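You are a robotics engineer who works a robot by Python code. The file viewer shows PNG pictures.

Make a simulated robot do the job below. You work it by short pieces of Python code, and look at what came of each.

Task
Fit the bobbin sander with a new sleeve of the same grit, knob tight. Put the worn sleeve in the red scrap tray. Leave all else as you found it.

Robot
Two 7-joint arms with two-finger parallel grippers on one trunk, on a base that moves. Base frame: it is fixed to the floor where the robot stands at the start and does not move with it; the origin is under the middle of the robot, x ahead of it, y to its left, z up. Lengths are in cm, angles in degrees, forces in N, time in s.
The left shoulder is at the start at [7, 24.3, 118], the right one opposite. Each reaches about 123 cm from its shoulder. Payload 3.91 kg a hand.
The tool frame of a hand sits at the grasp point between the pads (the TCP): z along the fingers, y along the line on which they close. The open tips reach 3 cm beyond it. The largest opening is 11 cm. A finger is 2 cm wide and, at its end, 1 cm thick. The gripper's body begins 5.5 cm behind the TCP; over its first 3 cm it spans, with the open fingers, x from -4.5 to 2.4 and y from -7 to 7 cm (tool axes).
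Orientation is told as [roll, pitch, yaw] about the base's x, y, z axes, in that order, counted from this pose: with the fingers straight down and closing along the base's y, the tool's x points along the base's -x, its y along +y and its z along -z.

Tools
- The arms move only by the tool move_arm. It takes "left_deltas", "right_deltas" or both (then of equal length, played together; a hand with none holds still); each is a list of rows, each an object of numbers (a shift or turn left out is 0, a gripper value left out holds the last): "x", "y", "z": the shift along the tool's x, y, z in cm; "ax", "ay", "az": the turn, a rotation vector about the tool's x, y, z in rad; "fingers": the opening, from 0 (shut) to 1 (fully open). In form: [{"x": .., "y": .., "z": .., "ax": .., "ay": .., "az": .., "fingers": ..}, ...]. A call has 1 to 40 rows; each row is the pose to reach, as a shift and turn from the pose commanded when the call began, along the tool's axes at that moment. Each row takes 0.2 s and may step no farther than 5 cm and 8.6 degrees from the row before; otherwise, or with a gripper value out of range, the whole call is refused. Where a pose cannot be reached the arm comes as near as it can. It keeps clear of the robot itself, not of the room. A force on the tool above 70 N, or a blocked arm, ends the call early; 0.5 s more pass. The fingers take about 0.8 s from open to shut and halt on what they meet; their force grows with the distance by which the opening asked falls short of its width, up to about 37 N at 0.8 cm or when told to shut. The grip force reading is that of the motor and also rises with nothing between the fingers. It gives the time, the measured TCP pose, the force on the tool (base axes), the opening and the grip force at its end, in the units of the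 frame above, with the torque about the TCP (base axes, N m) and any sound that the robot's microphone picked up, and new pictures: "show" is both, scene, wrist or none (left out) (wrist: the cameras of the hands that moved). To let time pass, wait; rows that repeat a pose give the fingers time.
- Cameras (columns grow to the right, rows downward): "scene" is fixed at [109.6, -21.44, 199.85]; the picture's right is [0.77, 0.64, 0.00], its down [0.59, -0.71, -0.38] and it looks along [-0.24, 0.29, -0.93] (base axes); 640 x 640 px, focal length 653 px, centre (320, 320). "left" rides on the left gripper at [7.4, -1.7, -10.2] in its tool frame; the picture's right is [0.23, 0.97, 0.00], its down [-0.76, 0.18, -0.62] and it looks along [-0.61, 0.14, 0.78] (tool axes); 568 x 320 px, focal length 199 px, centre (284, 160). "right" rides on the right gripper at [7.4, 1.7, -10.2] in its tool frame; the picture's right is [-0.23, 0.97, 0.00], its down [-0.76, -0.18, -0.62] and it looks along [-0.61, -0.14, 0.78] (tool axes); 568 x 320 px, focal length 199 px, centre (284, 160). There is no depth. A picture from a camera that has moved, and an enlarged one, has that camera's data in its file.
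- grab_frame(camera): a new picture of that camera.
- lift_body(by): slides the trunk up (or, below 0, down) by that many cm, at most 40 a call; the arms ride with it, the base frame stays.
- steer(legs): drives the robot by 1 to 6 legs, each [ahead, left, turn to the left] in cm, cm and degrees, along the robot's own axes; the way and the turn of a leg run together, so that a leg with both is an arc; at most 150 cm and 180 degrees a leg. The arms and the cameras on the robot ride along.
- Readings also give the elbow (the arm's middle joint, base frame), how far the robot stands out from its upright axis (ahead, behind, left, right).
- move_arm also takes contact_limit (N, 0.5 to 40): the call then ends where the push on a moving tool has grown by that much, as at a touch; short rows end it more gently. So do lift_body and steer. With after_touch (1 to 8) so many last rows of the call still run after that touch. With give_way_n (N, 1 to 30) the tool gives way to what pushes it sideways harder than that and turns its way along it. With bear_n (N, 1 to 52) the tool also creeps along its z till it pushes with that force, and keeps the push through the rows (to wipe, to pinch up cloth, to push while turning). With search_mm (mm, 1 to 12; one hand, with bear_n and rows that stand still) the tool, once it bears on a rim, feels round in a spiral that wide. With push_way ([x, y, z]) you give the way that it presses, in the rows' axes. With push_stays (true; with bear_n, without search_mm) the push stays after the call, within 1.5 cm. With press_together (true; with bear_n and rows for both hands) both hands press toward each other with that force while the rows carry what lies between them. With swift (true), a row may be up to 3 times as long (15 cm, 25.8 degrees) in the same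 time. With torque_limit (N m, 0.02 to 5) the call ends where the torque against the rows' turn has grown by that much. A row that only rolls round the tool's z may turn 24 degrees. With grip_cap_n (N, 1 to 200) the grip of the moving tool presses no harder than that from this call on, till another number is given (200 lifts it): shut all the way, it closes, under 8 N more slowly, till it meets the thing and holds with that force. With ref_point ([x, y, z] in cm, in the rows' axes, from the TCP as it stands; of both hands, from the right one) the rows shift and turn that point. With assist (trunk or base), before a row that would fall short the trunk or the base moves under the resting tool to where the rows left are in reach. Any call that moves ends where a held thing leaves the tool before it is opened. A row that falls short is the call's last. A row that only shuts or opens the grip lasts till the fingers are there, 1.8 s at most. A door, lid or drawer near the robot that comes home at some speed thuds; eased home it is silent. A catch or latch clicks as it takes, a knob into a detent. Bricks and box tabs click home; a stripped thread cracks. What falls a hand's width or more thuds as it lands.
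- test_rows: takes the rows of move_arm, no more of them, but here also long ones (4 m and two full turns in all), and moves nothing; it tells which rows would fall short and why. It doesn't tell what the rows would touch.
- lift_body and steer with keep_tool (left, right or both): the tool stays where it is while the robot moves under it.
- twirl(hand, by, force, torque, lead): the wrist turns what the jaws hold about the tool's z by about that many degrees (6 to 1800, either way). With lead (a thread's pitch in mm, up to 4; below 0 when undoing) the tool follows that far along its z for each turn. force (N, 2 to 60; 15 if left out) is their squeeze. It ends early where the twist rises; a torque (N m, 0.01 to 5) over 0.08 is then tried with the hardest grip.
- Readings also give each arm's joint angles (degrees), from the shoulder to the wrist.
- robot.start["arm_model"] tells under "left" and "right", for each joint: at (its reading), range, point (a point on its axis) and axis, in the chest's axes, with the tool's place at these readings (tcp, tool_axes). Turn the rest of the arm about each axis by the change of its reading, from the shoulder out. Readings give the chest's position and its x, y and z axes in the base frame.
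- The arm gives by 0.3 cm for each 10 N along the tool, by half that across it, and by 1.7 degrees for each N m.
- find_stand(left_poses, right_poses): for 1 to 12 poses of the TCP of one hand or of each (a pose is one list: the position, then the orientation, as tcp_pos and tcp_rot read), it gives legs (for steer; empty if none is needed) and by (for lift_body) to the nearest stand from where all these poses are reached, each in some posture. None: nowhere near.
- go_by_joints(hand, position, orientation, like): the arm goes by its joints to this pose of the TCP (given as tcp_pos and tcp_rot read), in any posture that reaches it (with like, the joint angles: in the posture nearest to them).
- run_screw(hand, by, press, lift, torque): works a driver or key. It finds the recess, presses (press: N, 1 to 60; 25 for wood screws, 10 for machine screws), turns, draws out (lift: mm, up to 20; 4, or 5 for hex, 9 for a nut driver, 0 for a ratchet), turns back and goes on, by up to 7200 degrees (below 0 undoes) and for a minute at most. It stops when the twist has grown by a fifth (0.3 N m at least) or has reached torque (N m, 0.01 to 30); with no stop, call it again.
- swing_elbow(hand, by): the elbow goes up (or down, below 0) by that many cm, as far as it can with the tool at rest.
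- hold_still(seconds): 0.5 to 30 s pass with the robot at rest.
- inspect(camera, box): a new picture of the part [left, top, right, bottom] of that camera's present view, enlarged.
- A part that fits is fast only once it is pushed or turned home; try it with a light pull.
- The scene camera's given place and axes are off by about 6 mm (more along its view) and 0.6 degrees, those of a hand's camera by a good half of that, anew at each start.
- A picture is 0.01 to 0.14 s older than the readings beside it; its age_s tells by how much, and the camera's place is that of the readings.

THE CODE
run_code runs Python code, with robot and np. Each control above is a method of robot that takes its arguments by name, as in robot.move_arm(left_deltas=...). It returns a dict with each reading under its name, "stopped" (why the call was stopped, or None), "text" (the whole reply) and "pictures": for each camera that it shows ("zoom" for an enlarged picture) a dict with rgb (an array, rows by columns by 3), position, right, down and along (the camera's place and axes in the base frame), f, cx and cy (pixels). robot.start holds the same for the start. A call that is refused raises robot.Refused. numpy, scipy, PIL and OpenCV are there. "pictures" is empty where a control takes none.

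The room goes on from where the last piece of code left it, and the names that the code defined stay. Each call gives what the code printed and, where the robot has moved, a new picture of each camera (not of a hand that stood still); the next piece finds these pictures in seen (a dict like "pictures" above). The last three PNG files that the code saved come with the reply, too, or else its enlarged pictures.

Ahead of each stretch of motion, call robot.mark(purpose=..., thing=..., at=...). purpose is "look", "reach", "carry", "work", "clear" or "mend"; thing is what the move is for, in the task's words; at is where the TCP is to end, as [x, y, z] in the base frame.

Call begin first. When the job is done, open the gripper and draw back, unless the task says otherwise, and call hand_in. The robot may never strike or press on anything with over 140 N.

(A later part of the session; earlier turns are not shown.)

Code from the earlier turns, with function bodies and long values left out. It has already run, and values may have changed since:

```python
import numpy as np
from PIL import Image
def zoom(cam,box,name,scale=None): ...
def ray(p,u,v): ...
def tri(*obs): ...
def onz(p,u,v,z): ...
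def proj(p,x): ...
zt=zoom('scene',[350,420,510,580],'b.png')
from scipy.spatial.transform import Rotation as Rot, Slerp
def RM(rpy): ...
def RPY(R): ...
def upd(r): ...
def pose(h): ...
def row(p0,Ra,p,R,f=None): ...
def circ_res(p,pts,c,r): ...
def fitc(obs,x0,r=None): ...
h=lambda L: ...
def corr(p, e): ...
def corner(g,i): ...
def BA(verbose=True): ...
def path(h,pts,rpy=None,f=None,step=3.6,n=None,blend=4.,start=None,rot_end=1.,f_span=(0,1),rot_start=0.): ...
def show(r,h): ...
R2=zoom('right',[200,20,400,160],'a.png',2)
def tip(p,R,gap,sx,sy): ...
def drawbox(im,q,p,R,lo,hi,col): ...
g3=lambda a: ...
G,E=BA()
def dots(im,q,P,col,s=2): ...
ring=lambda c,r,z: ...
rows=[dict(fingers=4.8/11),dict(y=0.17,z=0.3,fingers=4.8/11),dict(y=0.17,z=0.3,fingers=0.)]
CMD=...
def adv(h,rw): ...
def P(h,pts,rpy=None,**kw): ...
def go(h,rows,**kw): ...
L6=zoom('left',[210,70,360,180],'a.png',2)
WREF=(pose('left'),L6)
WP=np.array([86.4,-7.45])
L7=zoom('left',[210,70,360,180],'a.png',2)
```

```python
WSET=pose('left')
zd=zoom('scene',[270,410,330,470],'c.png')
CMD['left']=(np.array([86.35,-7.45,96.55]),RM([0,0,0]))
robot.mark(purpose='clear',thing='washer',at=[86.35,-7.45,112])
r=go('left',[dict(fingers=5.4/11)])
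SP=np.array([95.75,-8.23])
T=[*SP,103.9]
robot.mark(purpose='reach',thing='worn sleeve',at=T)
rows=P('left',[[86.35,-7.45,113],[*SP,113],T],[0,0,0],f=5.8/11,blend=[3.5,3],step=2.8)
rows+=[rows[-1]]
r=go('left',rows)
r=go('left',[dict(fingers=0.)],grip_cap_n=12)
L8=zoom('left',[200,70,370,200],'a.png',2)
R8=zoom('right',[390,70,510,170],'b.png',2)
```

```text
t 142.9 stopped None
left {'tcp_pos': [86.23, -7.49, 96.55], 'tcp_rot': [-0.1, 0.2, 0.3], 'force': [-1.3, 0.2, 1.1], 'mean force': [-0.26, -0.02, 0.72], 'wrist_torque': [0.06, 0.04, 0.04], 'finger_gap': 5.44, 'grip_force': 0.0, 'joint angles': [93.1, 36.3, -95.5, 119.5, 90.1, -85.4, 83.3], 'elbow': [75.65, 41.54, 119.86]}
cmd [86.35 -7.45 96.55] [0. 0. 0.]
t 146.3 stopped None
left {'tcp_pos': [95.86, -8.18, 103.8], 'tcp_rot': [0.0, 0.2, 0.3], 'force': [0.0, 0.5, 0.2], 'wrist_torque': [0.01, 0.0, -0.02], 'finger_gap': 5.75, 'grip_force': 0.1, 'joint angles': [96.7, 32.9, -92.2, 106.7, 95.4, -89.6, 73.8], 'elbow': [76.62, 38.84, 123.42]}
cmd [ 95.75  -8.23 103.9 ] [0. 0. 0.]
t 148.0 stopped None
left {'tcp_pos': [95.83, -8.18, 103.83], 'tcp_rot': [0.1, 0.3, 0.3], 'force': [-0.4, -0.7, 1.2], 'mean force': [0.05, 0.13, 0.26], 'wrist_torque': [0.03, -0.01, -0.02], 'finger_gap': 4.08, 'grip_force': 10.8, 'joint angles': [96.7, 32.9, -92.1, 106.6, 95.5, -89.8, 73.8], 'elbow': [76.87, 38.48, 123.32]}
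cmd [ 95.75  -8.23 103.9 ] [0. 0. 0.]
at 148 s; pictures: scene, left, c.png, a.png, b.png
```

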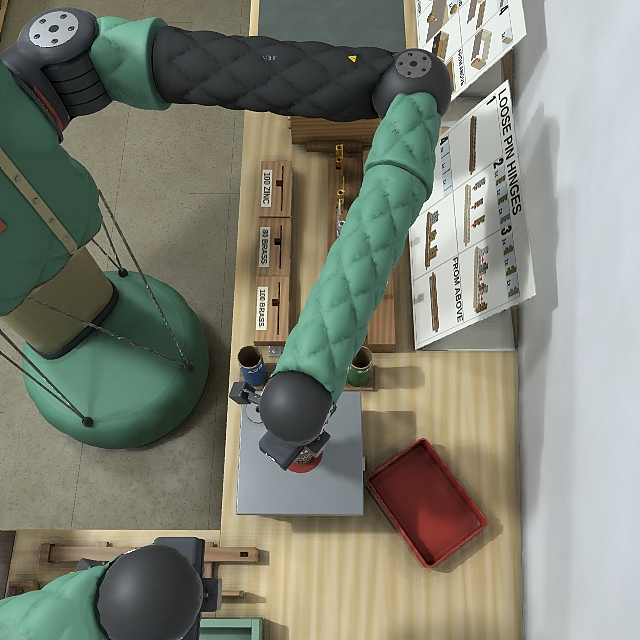

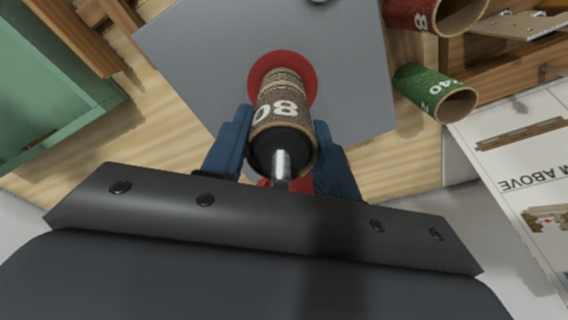

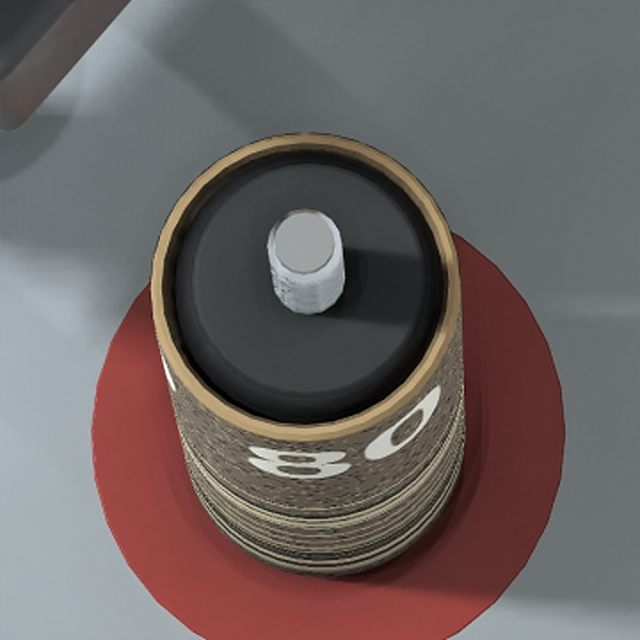

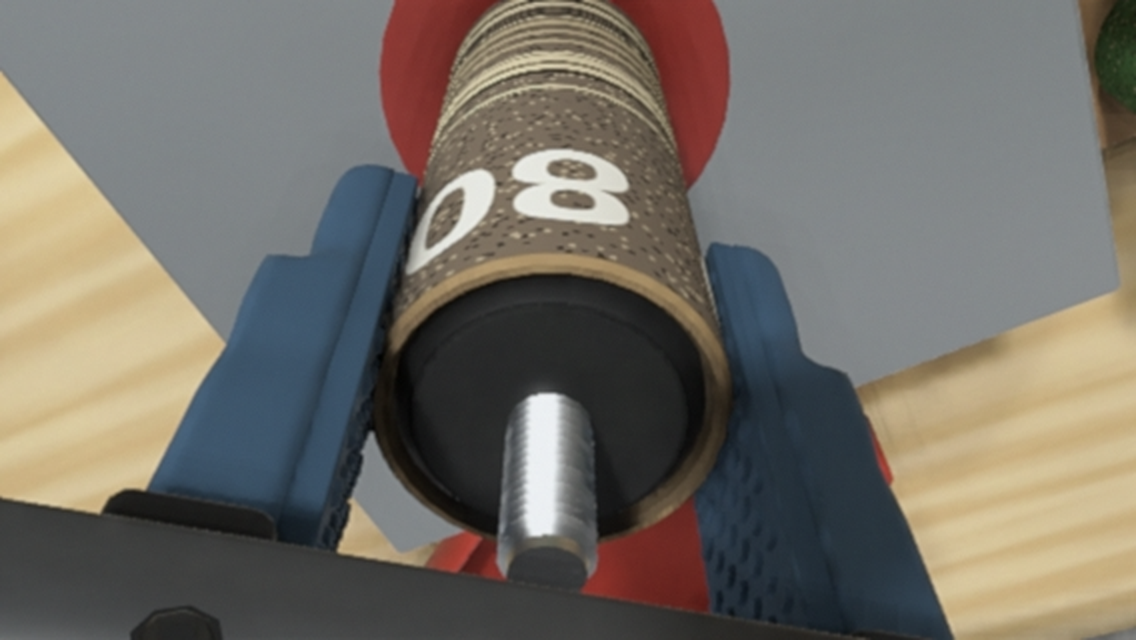

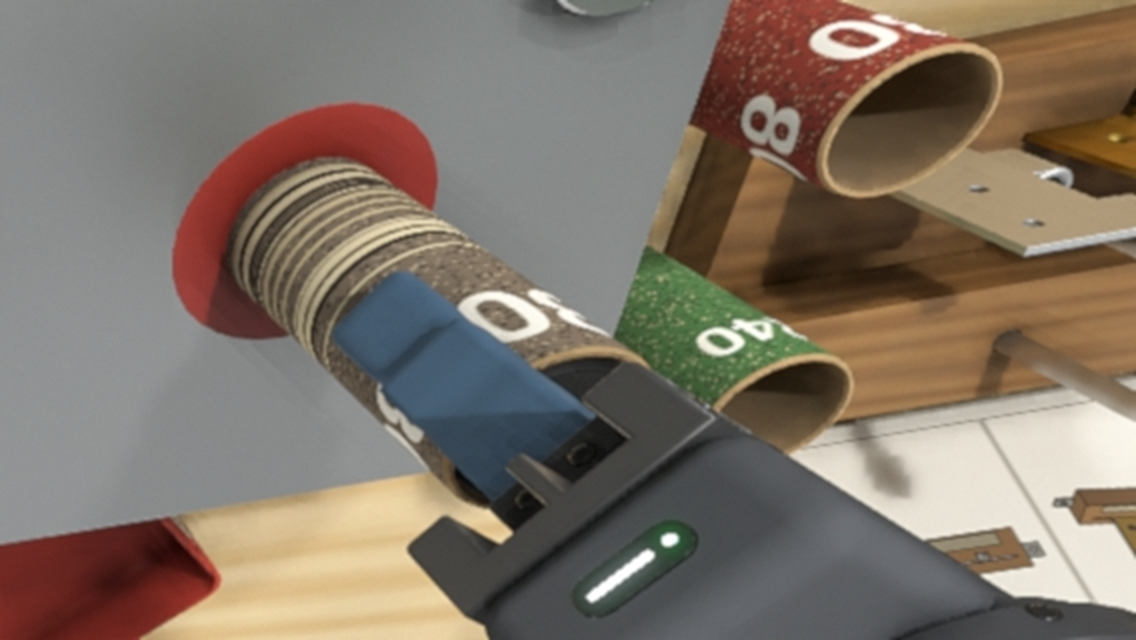

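```python
SREF=(pose('left'),L8)
qs=corr(zt,E['scene'])
c1=tri((qs,292,74),(corr(R2,E['right']),1020/2,255/2));c2=tri((qs,546,412),(corr(R2,E['right']),1004/2,580/2));print(c1,c2)
zr_=(c1[0][2]+c2[0][2])/2
TC=np.mean([onz(qs,*uv,zr_) for uv in [(292,68),(555,412),(318,597),(60,243)]],0);print('tray',TC)
T=[TC[0]-0.5,TC[1],93.6]
rows=P('left',[[*SP,122],[T[0],T[1],117],T],[0,0,0],blend=[3,7],step=3.0)
t=robot.test_rows(left_deltas=rows)['text'];print(len(rows),t)
p,R=CMD['left'];print(np.array([p+R@g3(a) for a in rows]).round(1))
```

```text
(array([109.64,   8.05,  85.46]), [0.06, 0.06]) (array([126.31,   3.67,  84.98]), [0.12, 0.12])
tray [116.425  -0.155  85.22 ]
23 every row is in reach
[[ 95.8  -8.2 104.9]
 [ 95.8  -8.2 106.8]
 [ 95.8  -8.2 109.6]
 [ 95.8  -8.2 112.5]
 [ 95.8  -8.2 115.4]
 [ 95.8  -8.2 118.3]
 [ 96.3  -8.  121. ]
 [ 98.9  -7.  121.2]
 [101.5  -5.9 120.6]
 [104.1  -4.9 119.9]
 [106.7  -3.9 119.3]
 [109.3  -2.8 118.6]
 [111.8  -1.8 117.7]
 [114.   -0.9 116.1]
 [115.4  -0.4 113.7]
 [115.9  -0.2 110.8]
 [115.9  -0.2 108. ]
 [115.9  -0.2 105.1]
 [115.9  -0.2 102.2]
 [115.9  -0.2  99.3]
 [115.9  -0.2  96.5]
 [115.9  -0.2  94.6]
 [115.9  -0.2  93.6]]
at 148 s; pictures: scene
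```

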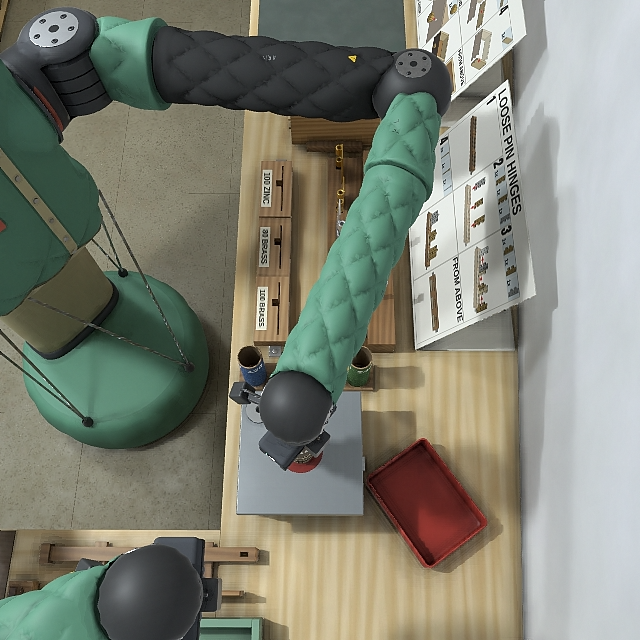

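```python
robot.mark(purpose='carry',thing='worn sleeve',at=[T[0],T[1],91.8])
r=go('left',rows)
if r['stopped'] is None:
    r=go('left',P('left',[[T[0],T[1],90.8]],n=8),contact_limit=3.5)
L9=zoom('left',[170,20,400,200],'a.png',2)
R9=zoom('right',[390,70,510,170],'b.png',2)
```

```text
t 153.0 stopped None
left {'tcp_pos': [115.88, -0.12, 93.41], 'tcp_rot': [-0.2, 0.0, 0.3], 'force': [0.6, 0.4, 0.2], 'wrist_torque': [0.02, -0.03, -0.04], 'finger_gap': 4.08, 'grip_force': 11.2, 'joint angles': [90.4, 28.6, -94.7, 77.6, 91.0, -85.0, 49.1], 'elbow': [78.77, 35.11, 117.43]}
cmd [115.92  -0.16  93.6 ] [0. 0. 0.]
t 154.9 stopped stopped in row 7 (left hand): the force on the tool changed by as much as was asked; the commanded pose now lies on the row's line, as far along as the tool got
left {'tcp_pos': [115.77, -0.01, 91.74], 'tcp_rot': [-0.2, 0.1, 0.3], 'force': [0.0, -0.1, 0.8], 'wrist_torque': [-0.03, 0.04, 0.01], 'finger_gap': 4.07, 'grip_force': 11.1, 'joint angles': [89.2, 28.6, -94.6, 77.4, 90.2, -84.4, 49.1], 'elbow': [78.9, 35.15, 116.27]}
time: 154.9
left_tcp_pos: [115.77, -0.01, 91.74]
left_tcp_rot: [-0.2, 0.1, 0.3]
left_force: [0.0, -0.1, 0.8]
left_wrist_torque: [-0.03, 0.04, 0.01]
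left_finger_gap: 4.07
left_grip_force: 11.1
left_joint angles: [89.2, 28.6, -94.6, 77.4, 90.2, -84.4, 49.1]
left_elbow: [78.9, 35.15, 116.27]
right_tcp_pos: [100.09, -31.89, 118.05]
right_tcp_rot: [0.1, 0.0, 39.9]
right_force: [-0.2, 0.0, -1.9]
right_wrist_torque: [-0.01, 0.01, 0.04]
right_finger_gap: 3.95
right_grip_force: 37.6
right_joint angles: [99.9, 44.3, -80.6, 101.3, -80.2, 104.1, -161.1]
right_elbow: [70.47, -71.13, 124.76]
left joints allow a turn about the tool's z of: [220.0, -120.0]
trunk travel left (down, up): [-61.7, 32.3]
robot x, y, heading: [22.96, -11.82, 0.1]
stands out: [98.9, 27.0, 55.5, 68.4]
chest position: [24.12, -11.92, 117.12]
chest axes: [[0.9999, 0.0011, -0.0114], [-0.0011, 1.0, 0.0009], [0.0114, -0.0009, 0.9999]]
stopped in row 7 (left hand): the force on the tool changed by as much as was asked; the commanded pose now lies on the row's line, as far along as the tool got
cmd [ 1.1577e+02 -1.0000e-02  9.1740e+01] [-0.2  0.1  0.3]
at 155 s; pictures: scene, left, a.png, b.png
```

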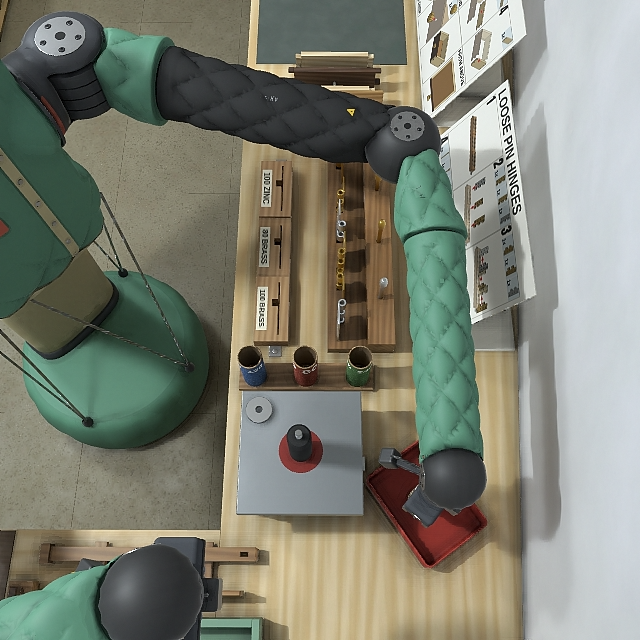

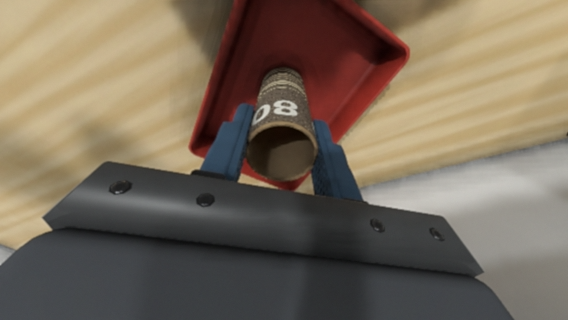

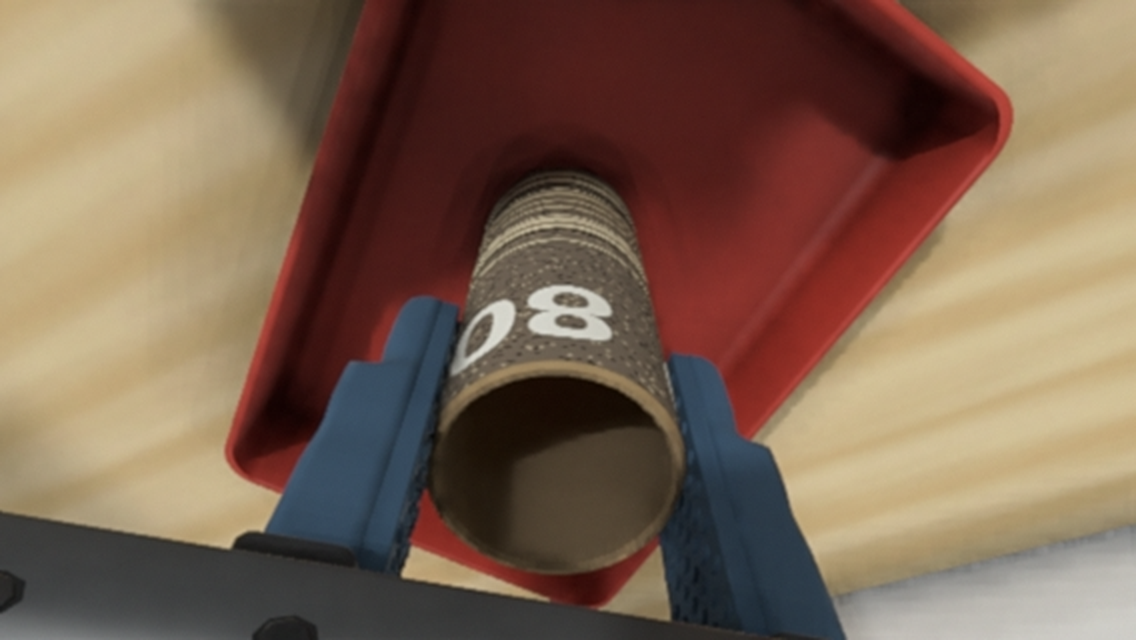

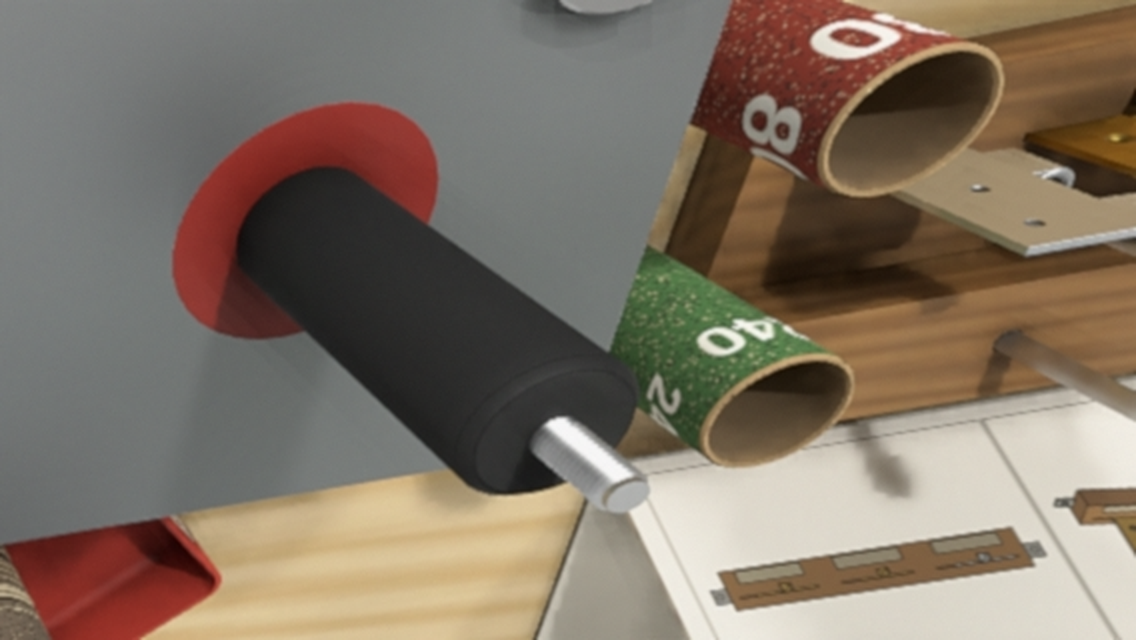

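```python
CMD['left']=(np.array([115.85,-0.1,91.78]),RM([0,0,0]))
robot.mark(purpose='clear',thing='worn sleeve',at=[115.85,-0.1,102])
r=go('left',[dict(fingers=5.6/11)])
RS=np.array([85.85,4.35]);T=[*RS,92.55]
robot.mark(purpose='reach',thing='new 80 sleeve',at=T)
rows=P('left',[[115.85,-0.1,103],[100,5,104],[*RS,103],T],[0,0,0],blend=[5,5,4.5],step=3.2)
rows+=[rows[-1]]
t=robot.test_rows(left_deltas=rows)['text'];print(len(rows),t)
r=go('left',rows)
L10=zoom('left',[200,70,370,200],'a.png',2)
```

```text
t 155.8 stopped None
left {'tcp_pos': [115.78, -0.01, 91.74], 'tcp_rot': [-0.1, 0.1, 0.3], 'force': [0.6, -0.1, 0.3], 'mean force': [0.17, -0.03, 0.02], 'wrist_torque': [0.02, 0.01, 0.02], 'finger_gap': 5.54, 'grip_force': 0.1, 'joint angles': [89.2, 28.5, -94.6, 77.4, 90.1, -84.5, 49.1], 'elbow': [79.17, 34.8, 116.18]}
cmd [ 1.1585e+02 -1.0000e-01  9.1780e+01] [0. 0. 0.]
19 every row is in reach
t 160.4 stopped None
left {'tcp_pos': [85.94, 4.18, 92.51], 'tcp_rot': [-0.2, 0.1, 0.3], 'force': [1.2, 0.5, 0.3], 'wrist_torque': [0.0, 0.01, 0.02], 'finger_gap': 5.54, 'grip_force': 0.1, 'joint angles': [89.9, 49.3, -95.7, 123.6, 86.4, -85.0, 74.6], 'elbow': [67.89, 51.39, 116.9]}
cmd [85.85  4.35 92.55] [0. 0. 0.]
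at 160 s; pictures: scene, left, a.png
```

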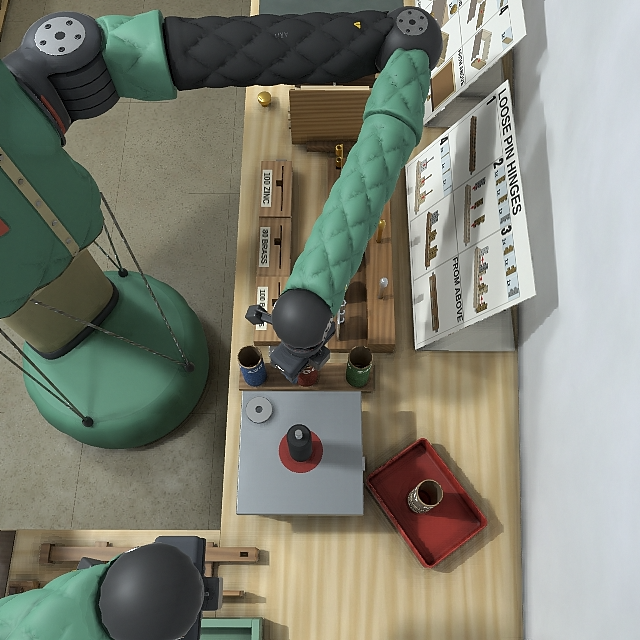

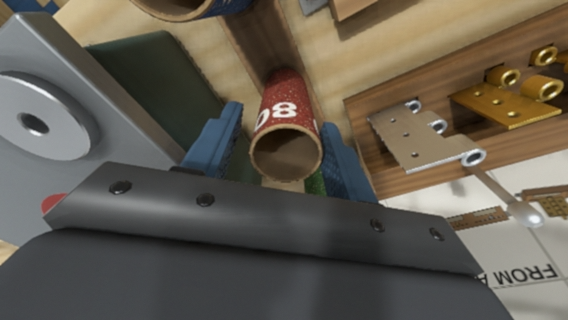

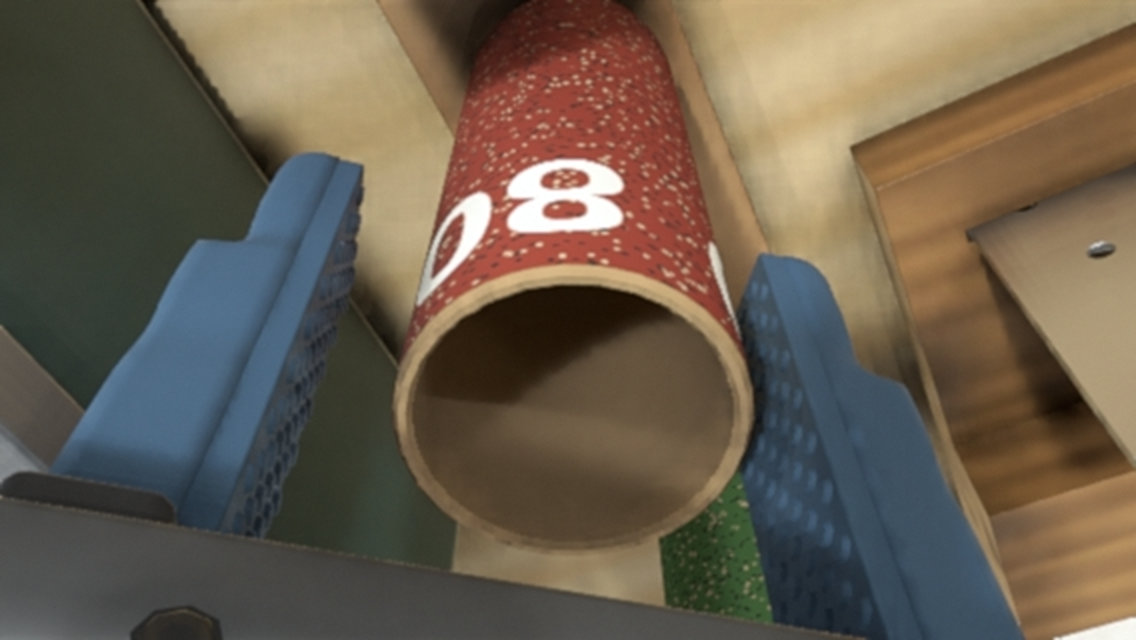

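```python
rows=[dict(y=0.22,x=-0.03,fingers=4.9/11),dict(y=0.22,x=-0.03,fingers=0.)]
r=go('left',rows,grip_cap_n=12)
L10=zoom('left',[200,70,370,200],'a.png',2)
Image.fromarray((0.5*L10['rgb']+0.5*SREF[1]['rgb']).astype('uint8')).resize((1136,640),Image.LANCZOS).save('b.png')
```

```text
t 161.9 stopped None
left {'tcp_pos': [86.02, 4.45, 92.53], 'tcp_rot': [-0.1, 0.2, 0.4], 'force': [-0.3, 0.6, 1.1], 'wrist_torque': [-0.01, -0.03, -0.03], 'finger_gap': 4.18, 'grip_force': 11.1, 'joint angles': [90.2, 49.5, -96.0, 123.5, 86.6, -84.9, 74.4], 'elbow': [67.55, 51.41, 116.46]}
cmd [85.88  4.57 92.55] [0. 0. 0.]
at 162 s; pictures: scene, left, a.png, b.png
```

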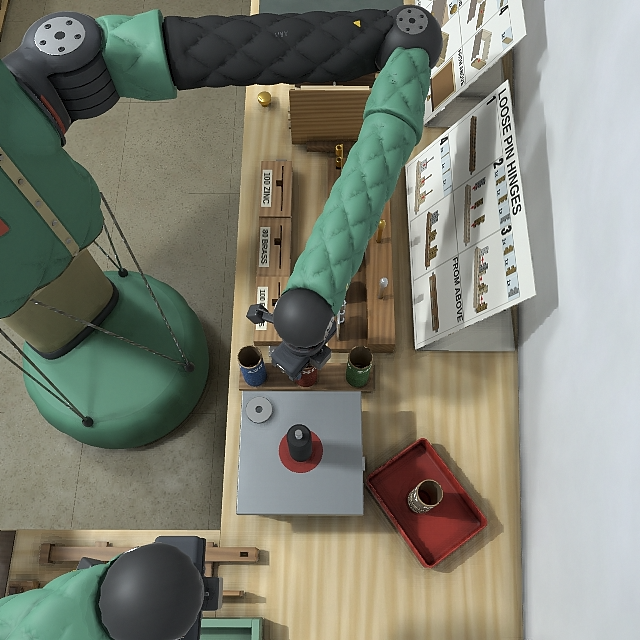

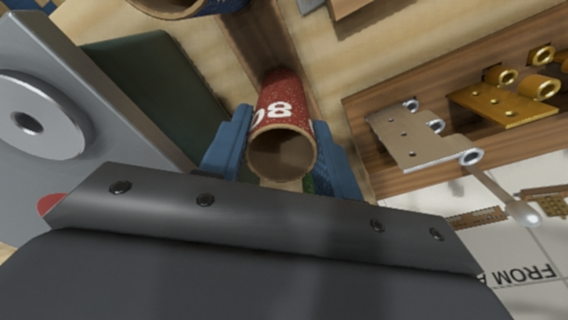

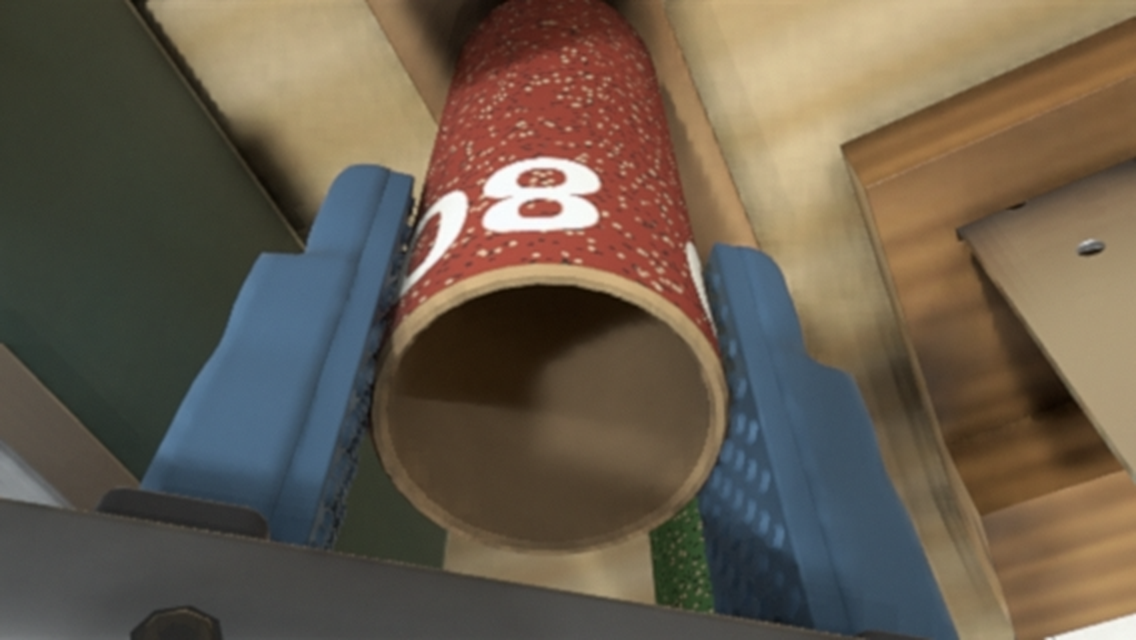

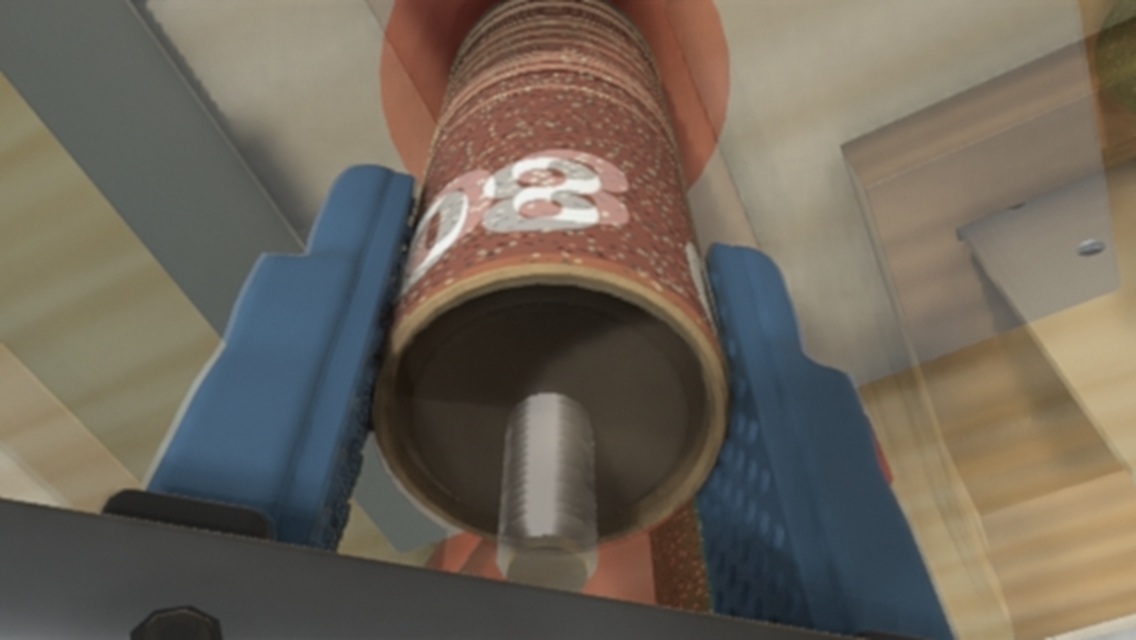

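```python
SN=np.array([95.68,-8.23])
robot.mark(purpose='carry',thing='new 80 sleeve',at=[*SN,103.9])
p=CMD['left'][0]
rows=P('left',[[p[0],p[1],121],[*SN,122],[*SN,115.8]],[0,0,0],blend=[9,3],step=3.0)
rows+=[rows[-1]]
pp,R=CMD['left'];print(np.array([pp+R@g3(a) for a in rows]).round(1))
r=go('left',rows)
L11=zoom('left',[220,30,350,130],'a.png',2)
R11=zoom('right',[410,100,510,180],'b.png',2)
zd=zoom('scene',[270,410,330,470],'c.png')
```

```text
[[ 85.9   4.6  93.5]
 [ 85.9   4.6  95.5]
 [ 85.9   4.6  98.4]
 [ 85.9   4.6 101.3]
 [ 85.9   4.6 104.2]
 [ 85.9   4.6 107.1]
 [ 85.9   4.6 110. ]
 [ 85.9   4.5 112.9]
 [ 86.2   4.2 115.8]
 [ 86.9   3.2 118.4]
 [ 88.2   1.5 120.3]
 [ 89.9  -0.6 121.3]
 [ 91.6  -2.9 121.6]
 [ 93.4  -5.3 121.8]
 [ 95.1  -7.5 121.3]
 [ 95.7  -8.2 118.7]
 [ 95.7  -8.2 116.8]
 [ 95.7  -8.2 115.8]
 [ 95.7  -8.2 115.8]]
t 166.5 stopped None
left {'tcp_pos': [95.74, -8.42, 115.73], 'tcp_rot': [-0.1, 0.2, 0.4], 'force': [0.6, 0.5, -0.1], 'wrist_torque': [-0.02, -0.04, 0.01], 'finger_gap': 4.18, 'grip_force': 10.5, 'joint angles': [104.2, 31.9, -87.7, 103.5, 103.9, -96.4, 72.8], 'elbow': [76.03, 38.34, 128.93]}
cmd [ 95.68  -8.23 115.8 ] [0. 0. 0.]
at 167 s; pictures: scene, left, a.png, b.png, c.png
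```

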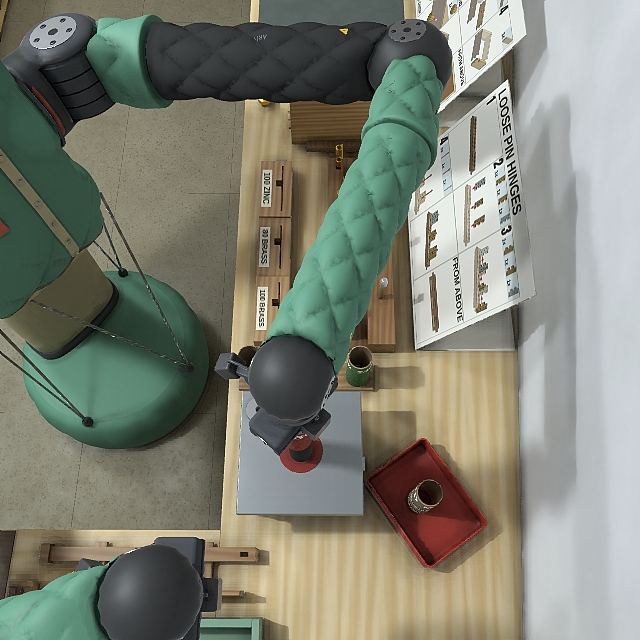

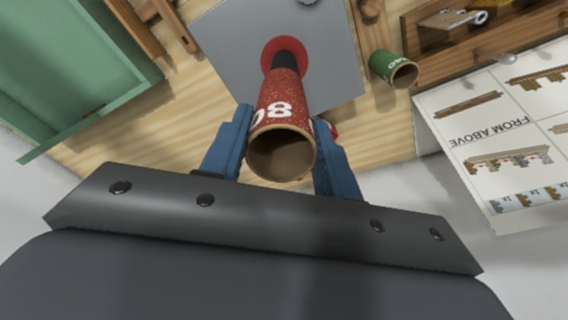

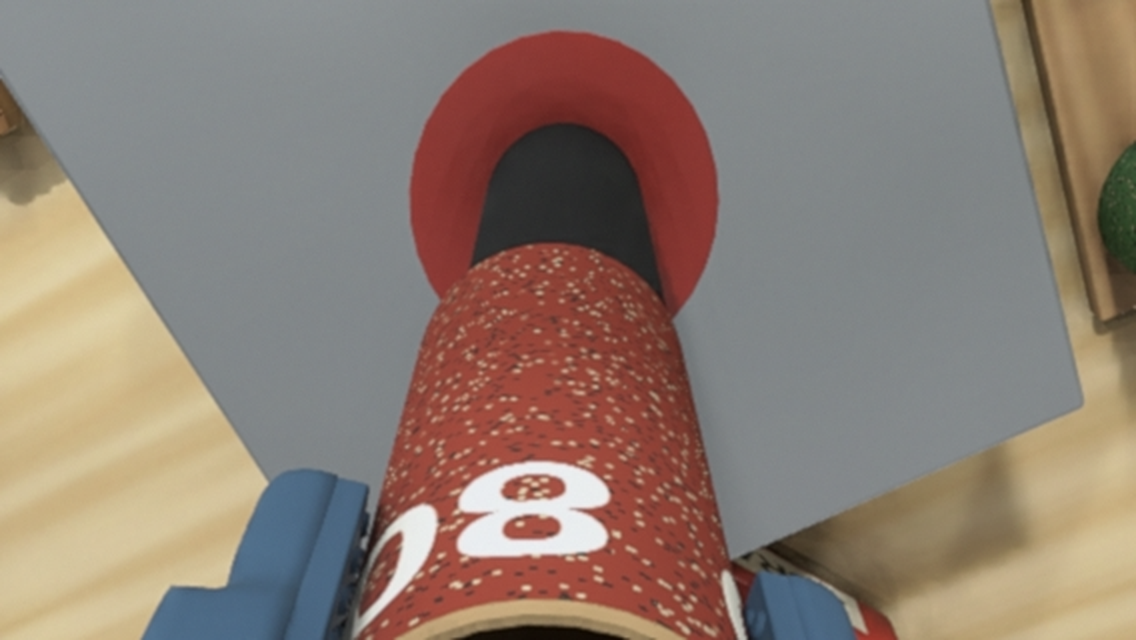

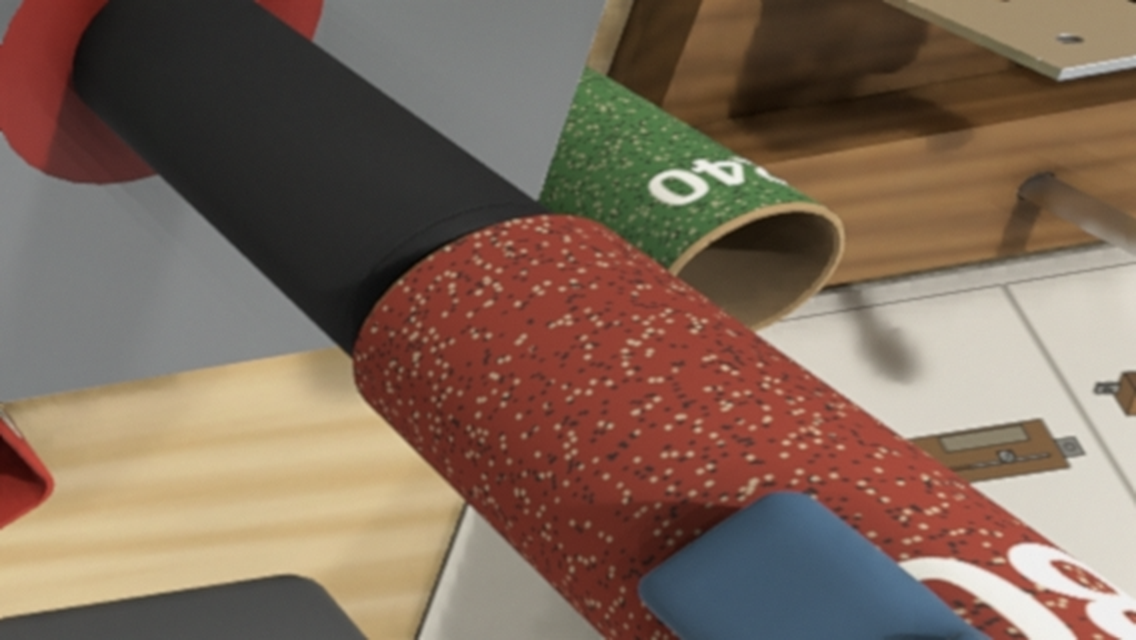

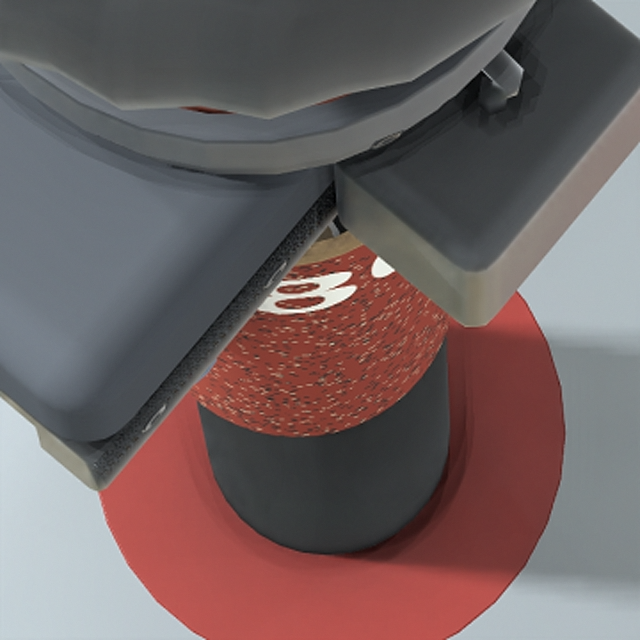

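```python
robot.mark(purpose='work',thing='new 80 sleeve',at=[95.74,-8.18,103.85])
p=CMD['left'][0];x,y=p[0],p[1]+0.2
pp,R=CMD['left']
zs_=[115.6,115.2,114.8,114.3,113.8,113,112,111,110,109,108,107,106,105,104.4,104,103.6,103.3]
rows=[row(pp,R,[x,y-0.1*min(1,(115.6-z)/8),z],RM([0,0,0])) for z in zs_]
r=go('left',rows,contact_limit=7)
L12=zoom('left',[200,70,370,200],'a.png',2)
R12=zoom('right',[390,70,510,170],'b.png',2)
```

```text
t 172.6 stopped stopped in row 18 (left hand): the force on the tool changed by as much as was asked; the commanded pose now lies on the row's line, as far along as the tool got
left {'tcp_pos': [95.64, -8.17, 103.85], 'tcp_rot': [0.1, 0.1, 0.3], 'force': [-0.2, -1.3, 2.0], 'wrist_torque': [-0.02, -0.03, 0.0], 'finger_gap': 4.18, 'grip_force': 9.8, 'joint angles': [97.6, 32.9, -92.1, 106.7, 96.1, -90.0, 73.9], 'elbow': [76.81, 38.92, 123.16]}
time: 172.6
left_tcp_pos: [95.64, -8.17, 103.85]
left_tcp_rot: [0.1, 0.1, 0.3]
left_force: [-0.2, -1.3, 2.0]
left_wrist_torque: [-0.02, -0.03, 0.0]
left_finger_gap: 4.18
left_grip_force: 9.8
left_joint angles: [97.6, 32.9, -92.1, 106.7, 96.1, -90.0, 73.9]
left_elbow: [76.81, 38.92, 123.16]
right_tcp_pos: [99.92, -31.84, 117.91]
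right_tcp_rot: [0.1, 0.0, 39.9]
right_force: [0.2, 0.1, 0.3]
right_wrist_torque: [0.02, 0.0, -0.02]
right_finger_gap: 3.95
right_grip_force: 36.4
right_joint angles: [100.2, 44.3, -80.9, 101.1, -80.1, 104.0, -161.2]
right_elbow: [70.27, -70.72, 124.96]
left joints allow a turn about the tool's z of: [240.0, -100.0]
trunk travel left (down, up): [-61.6, 32.4]
robot x, y, heading: [22.95, -11.82, 0.1]
stands out: [83.2, 27.0, 58.1, 68.3]
chest position: [23.93, -11.95, 116.96]
chest axes: [[0.9999, 0.001, -0.0105], [-0.001, 1.0, 0.0011], [0.0105, -0.001, 0.9999]]
stopped in row 18 (left hand): the force on the tool changed by as much as was asked; the commanded pose now lies on the row's line, as far along as the tool got
cmd [ 95.64  -8.17 103.85] [0.1 0.1 0.3]
at 173 s; pictures: scene, left, a.png, b.png
```

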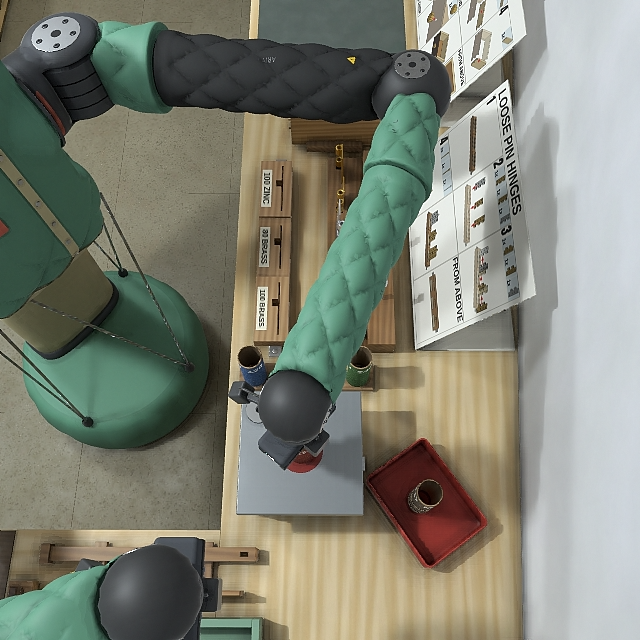

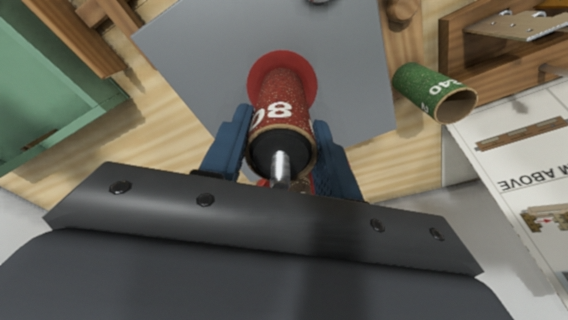

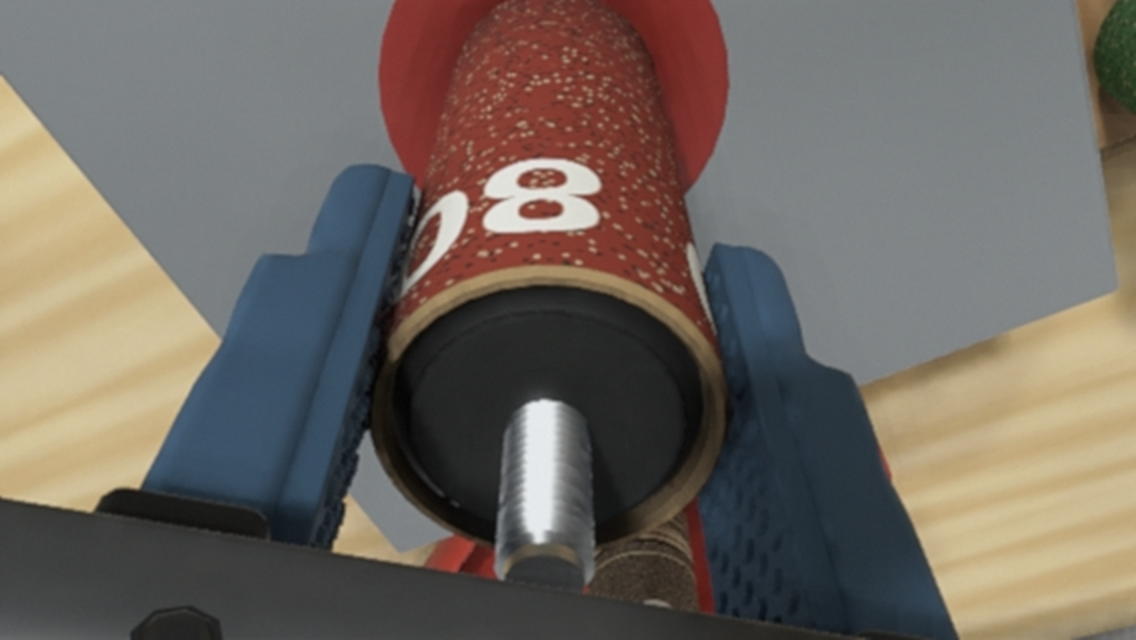

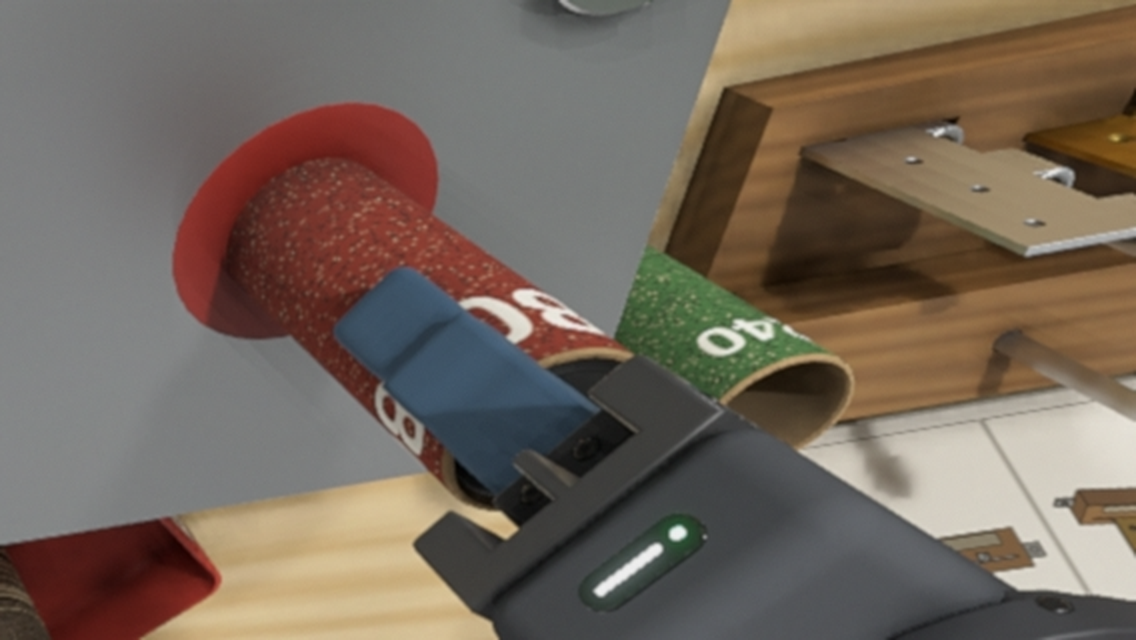

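```python
CMD['left']=(np.array([95.66,-8.13,103.85]),RM([0,0,0]))
robot.mark(purpose='clear',thing='new 80 sleeve',at=[95.66,-8.13,112])
r=go('left',[dict(fingers=5.5/11)])
T=[86.25,-7.45,96.78]
robot.mark(purpose='reach',thing='washer',at=T)
rows=P('left',[[95.66,-8.13,113],[T[0],T[1],113],T],[0,0,0],blend=[3,3.5],step=2.8)
rows+=[rows[-1]]
r=go('left',rows)
L13=zoom('left',[210,70,360,180],'a.png',2)
Image.fromarray((0.5*L13['rgb']+0.5*L7['rgb']).astype('uint8')).resize((1136,640),Image.LANCZOS).save('b.png')
```

```text
t 173.5 stopped None
left {'tcp_pos': [95.63, -8.18, 103.84], 'tcp_rot': [0.2, 0.2, 0.3], 'force': [0.1, -0.1, 0.4], 'mean force': [-0.05, -0.02, 0.89], 'wrist_torque': [0.0, -0.02, 0.03], 'finger_gap': 5.47, 'grip_force': 0.0, 'joint angles': [97.6, 32.9, -92.1, 106.7, 96.1, -90.0, 74.0], 'elbow': [76.81, 39.02, 122.99]}
cmd [ 95.66  -8.13 103.85] [0. 0. 0.]
t 177.3 stopped None
left {'tcp_pos': [86.36, -7.62, 96.76], 'tcp_rot': [0.2, 0.2, 0.3], 'force': [0.3, -0.2, -1.0], 'wrist_torque': [-0.01, -0.02, 0.02], 'finger_gap': 5.47, 'grip_force': 0.1, 'joint angles': [93.7, 36.2, -94.7, 119.4, 90.8, -86.4, 83.3], 'elbow': [75.88, 41.28, 119.8]}
cmd [86.25 -7.45 96.78] [0. 0. 0.]
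at 177 s; pictures: scene, left, a.png, b.png
```

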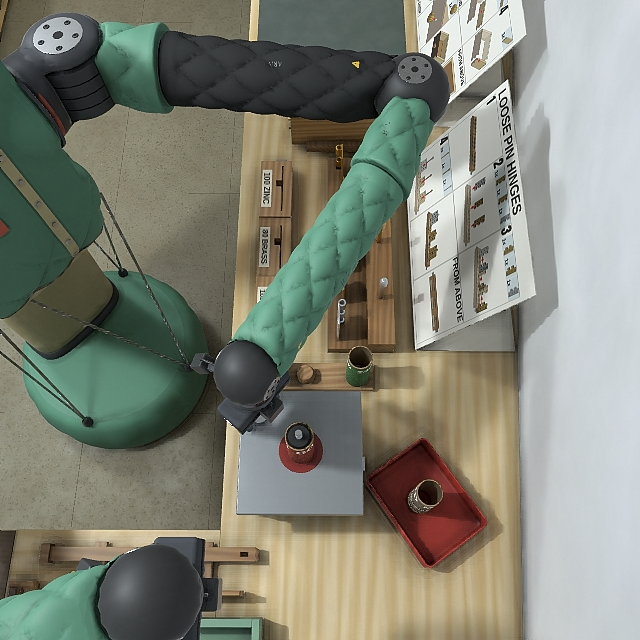

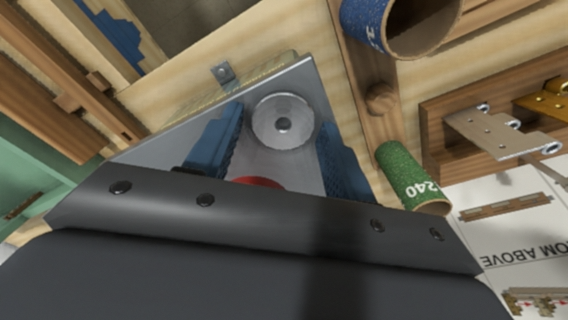

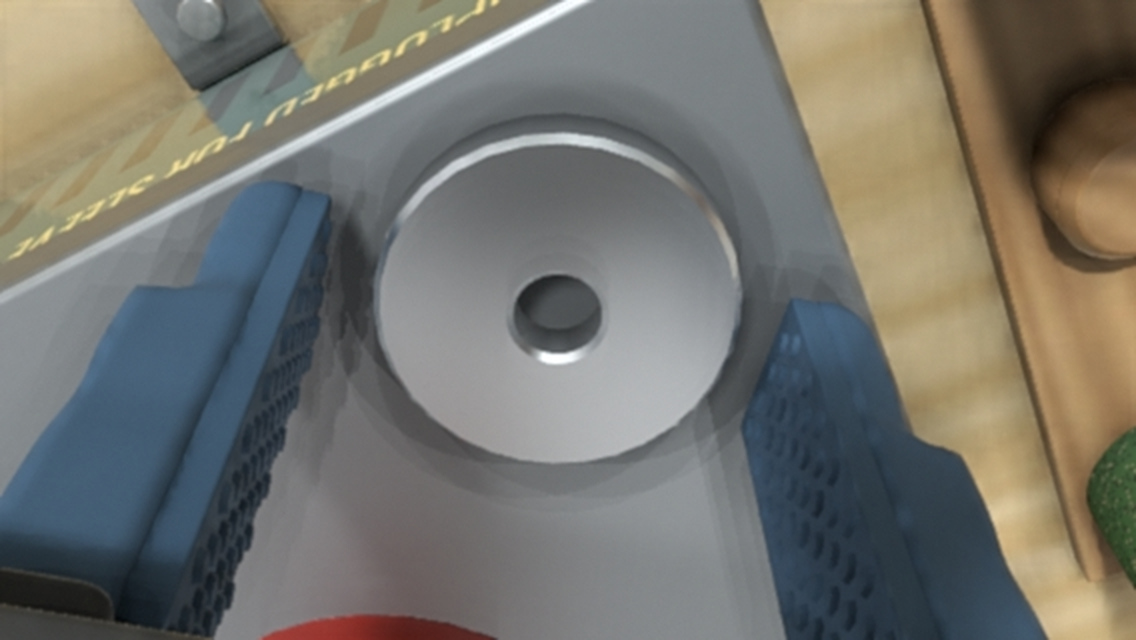

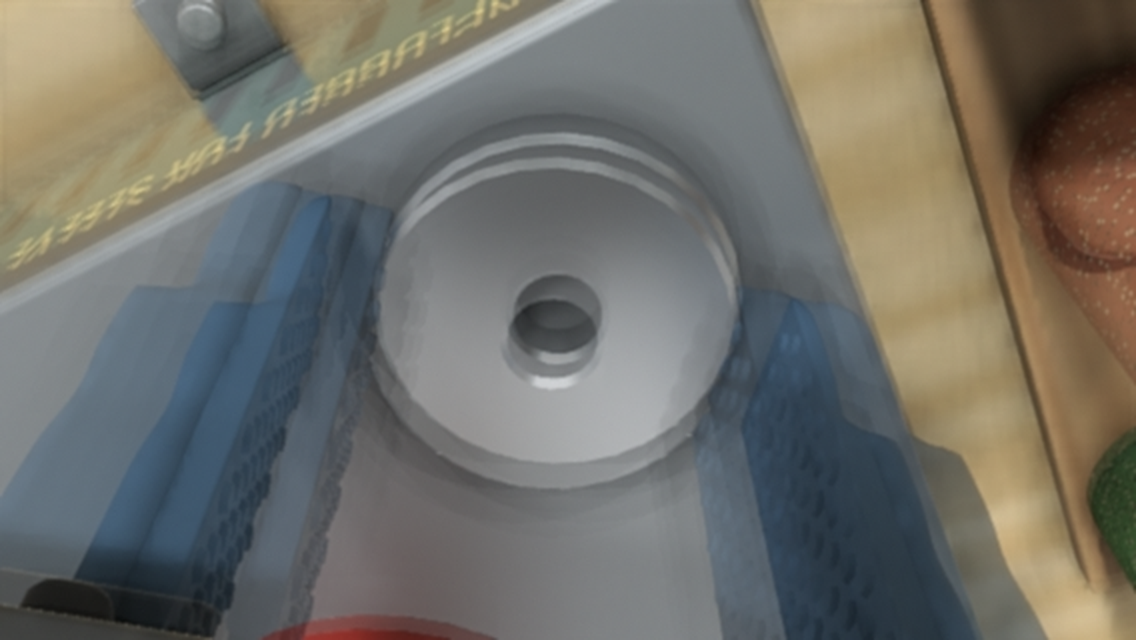

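```python
rows=[dict(x=0.14,y=0.08,z=0.08,fingers=4.9/11),dict(x=0.14,y=0.08,z=0.08,fingers=0.)]
r=go('left',rows,grip_cap_n=16)
L14=zoom('left',[210,70,360,180],'a.png',2)
print('ref',WREF[0][0],WSET[0])
```

```text
t 178.6 stopped None
left {'tcp_pos': [86.32, -7.58, 96.6], 'tcp_rot': [0.0, 0.0, 0.3], 'force': [0.0, 0.5, -0.4], 'wrist_torque': [-0.01, -0.02, -0.01], 'finger_gap': 4.02, 'grip_force': 15.0, 'joint angles': [93.5, 36.3, -94.7, 119.8, 90.4, -86.2, 83.5], 'elbow': [75.85, 41.76, 119.78]}
cmd [86.11 -7.37 96.7 ] [0. 0. 0.]
ref [ 95.85  -8.13 108.55] [86.23 -7.48 96.55]
at 179 s; pictures: scene, left, a.png
```

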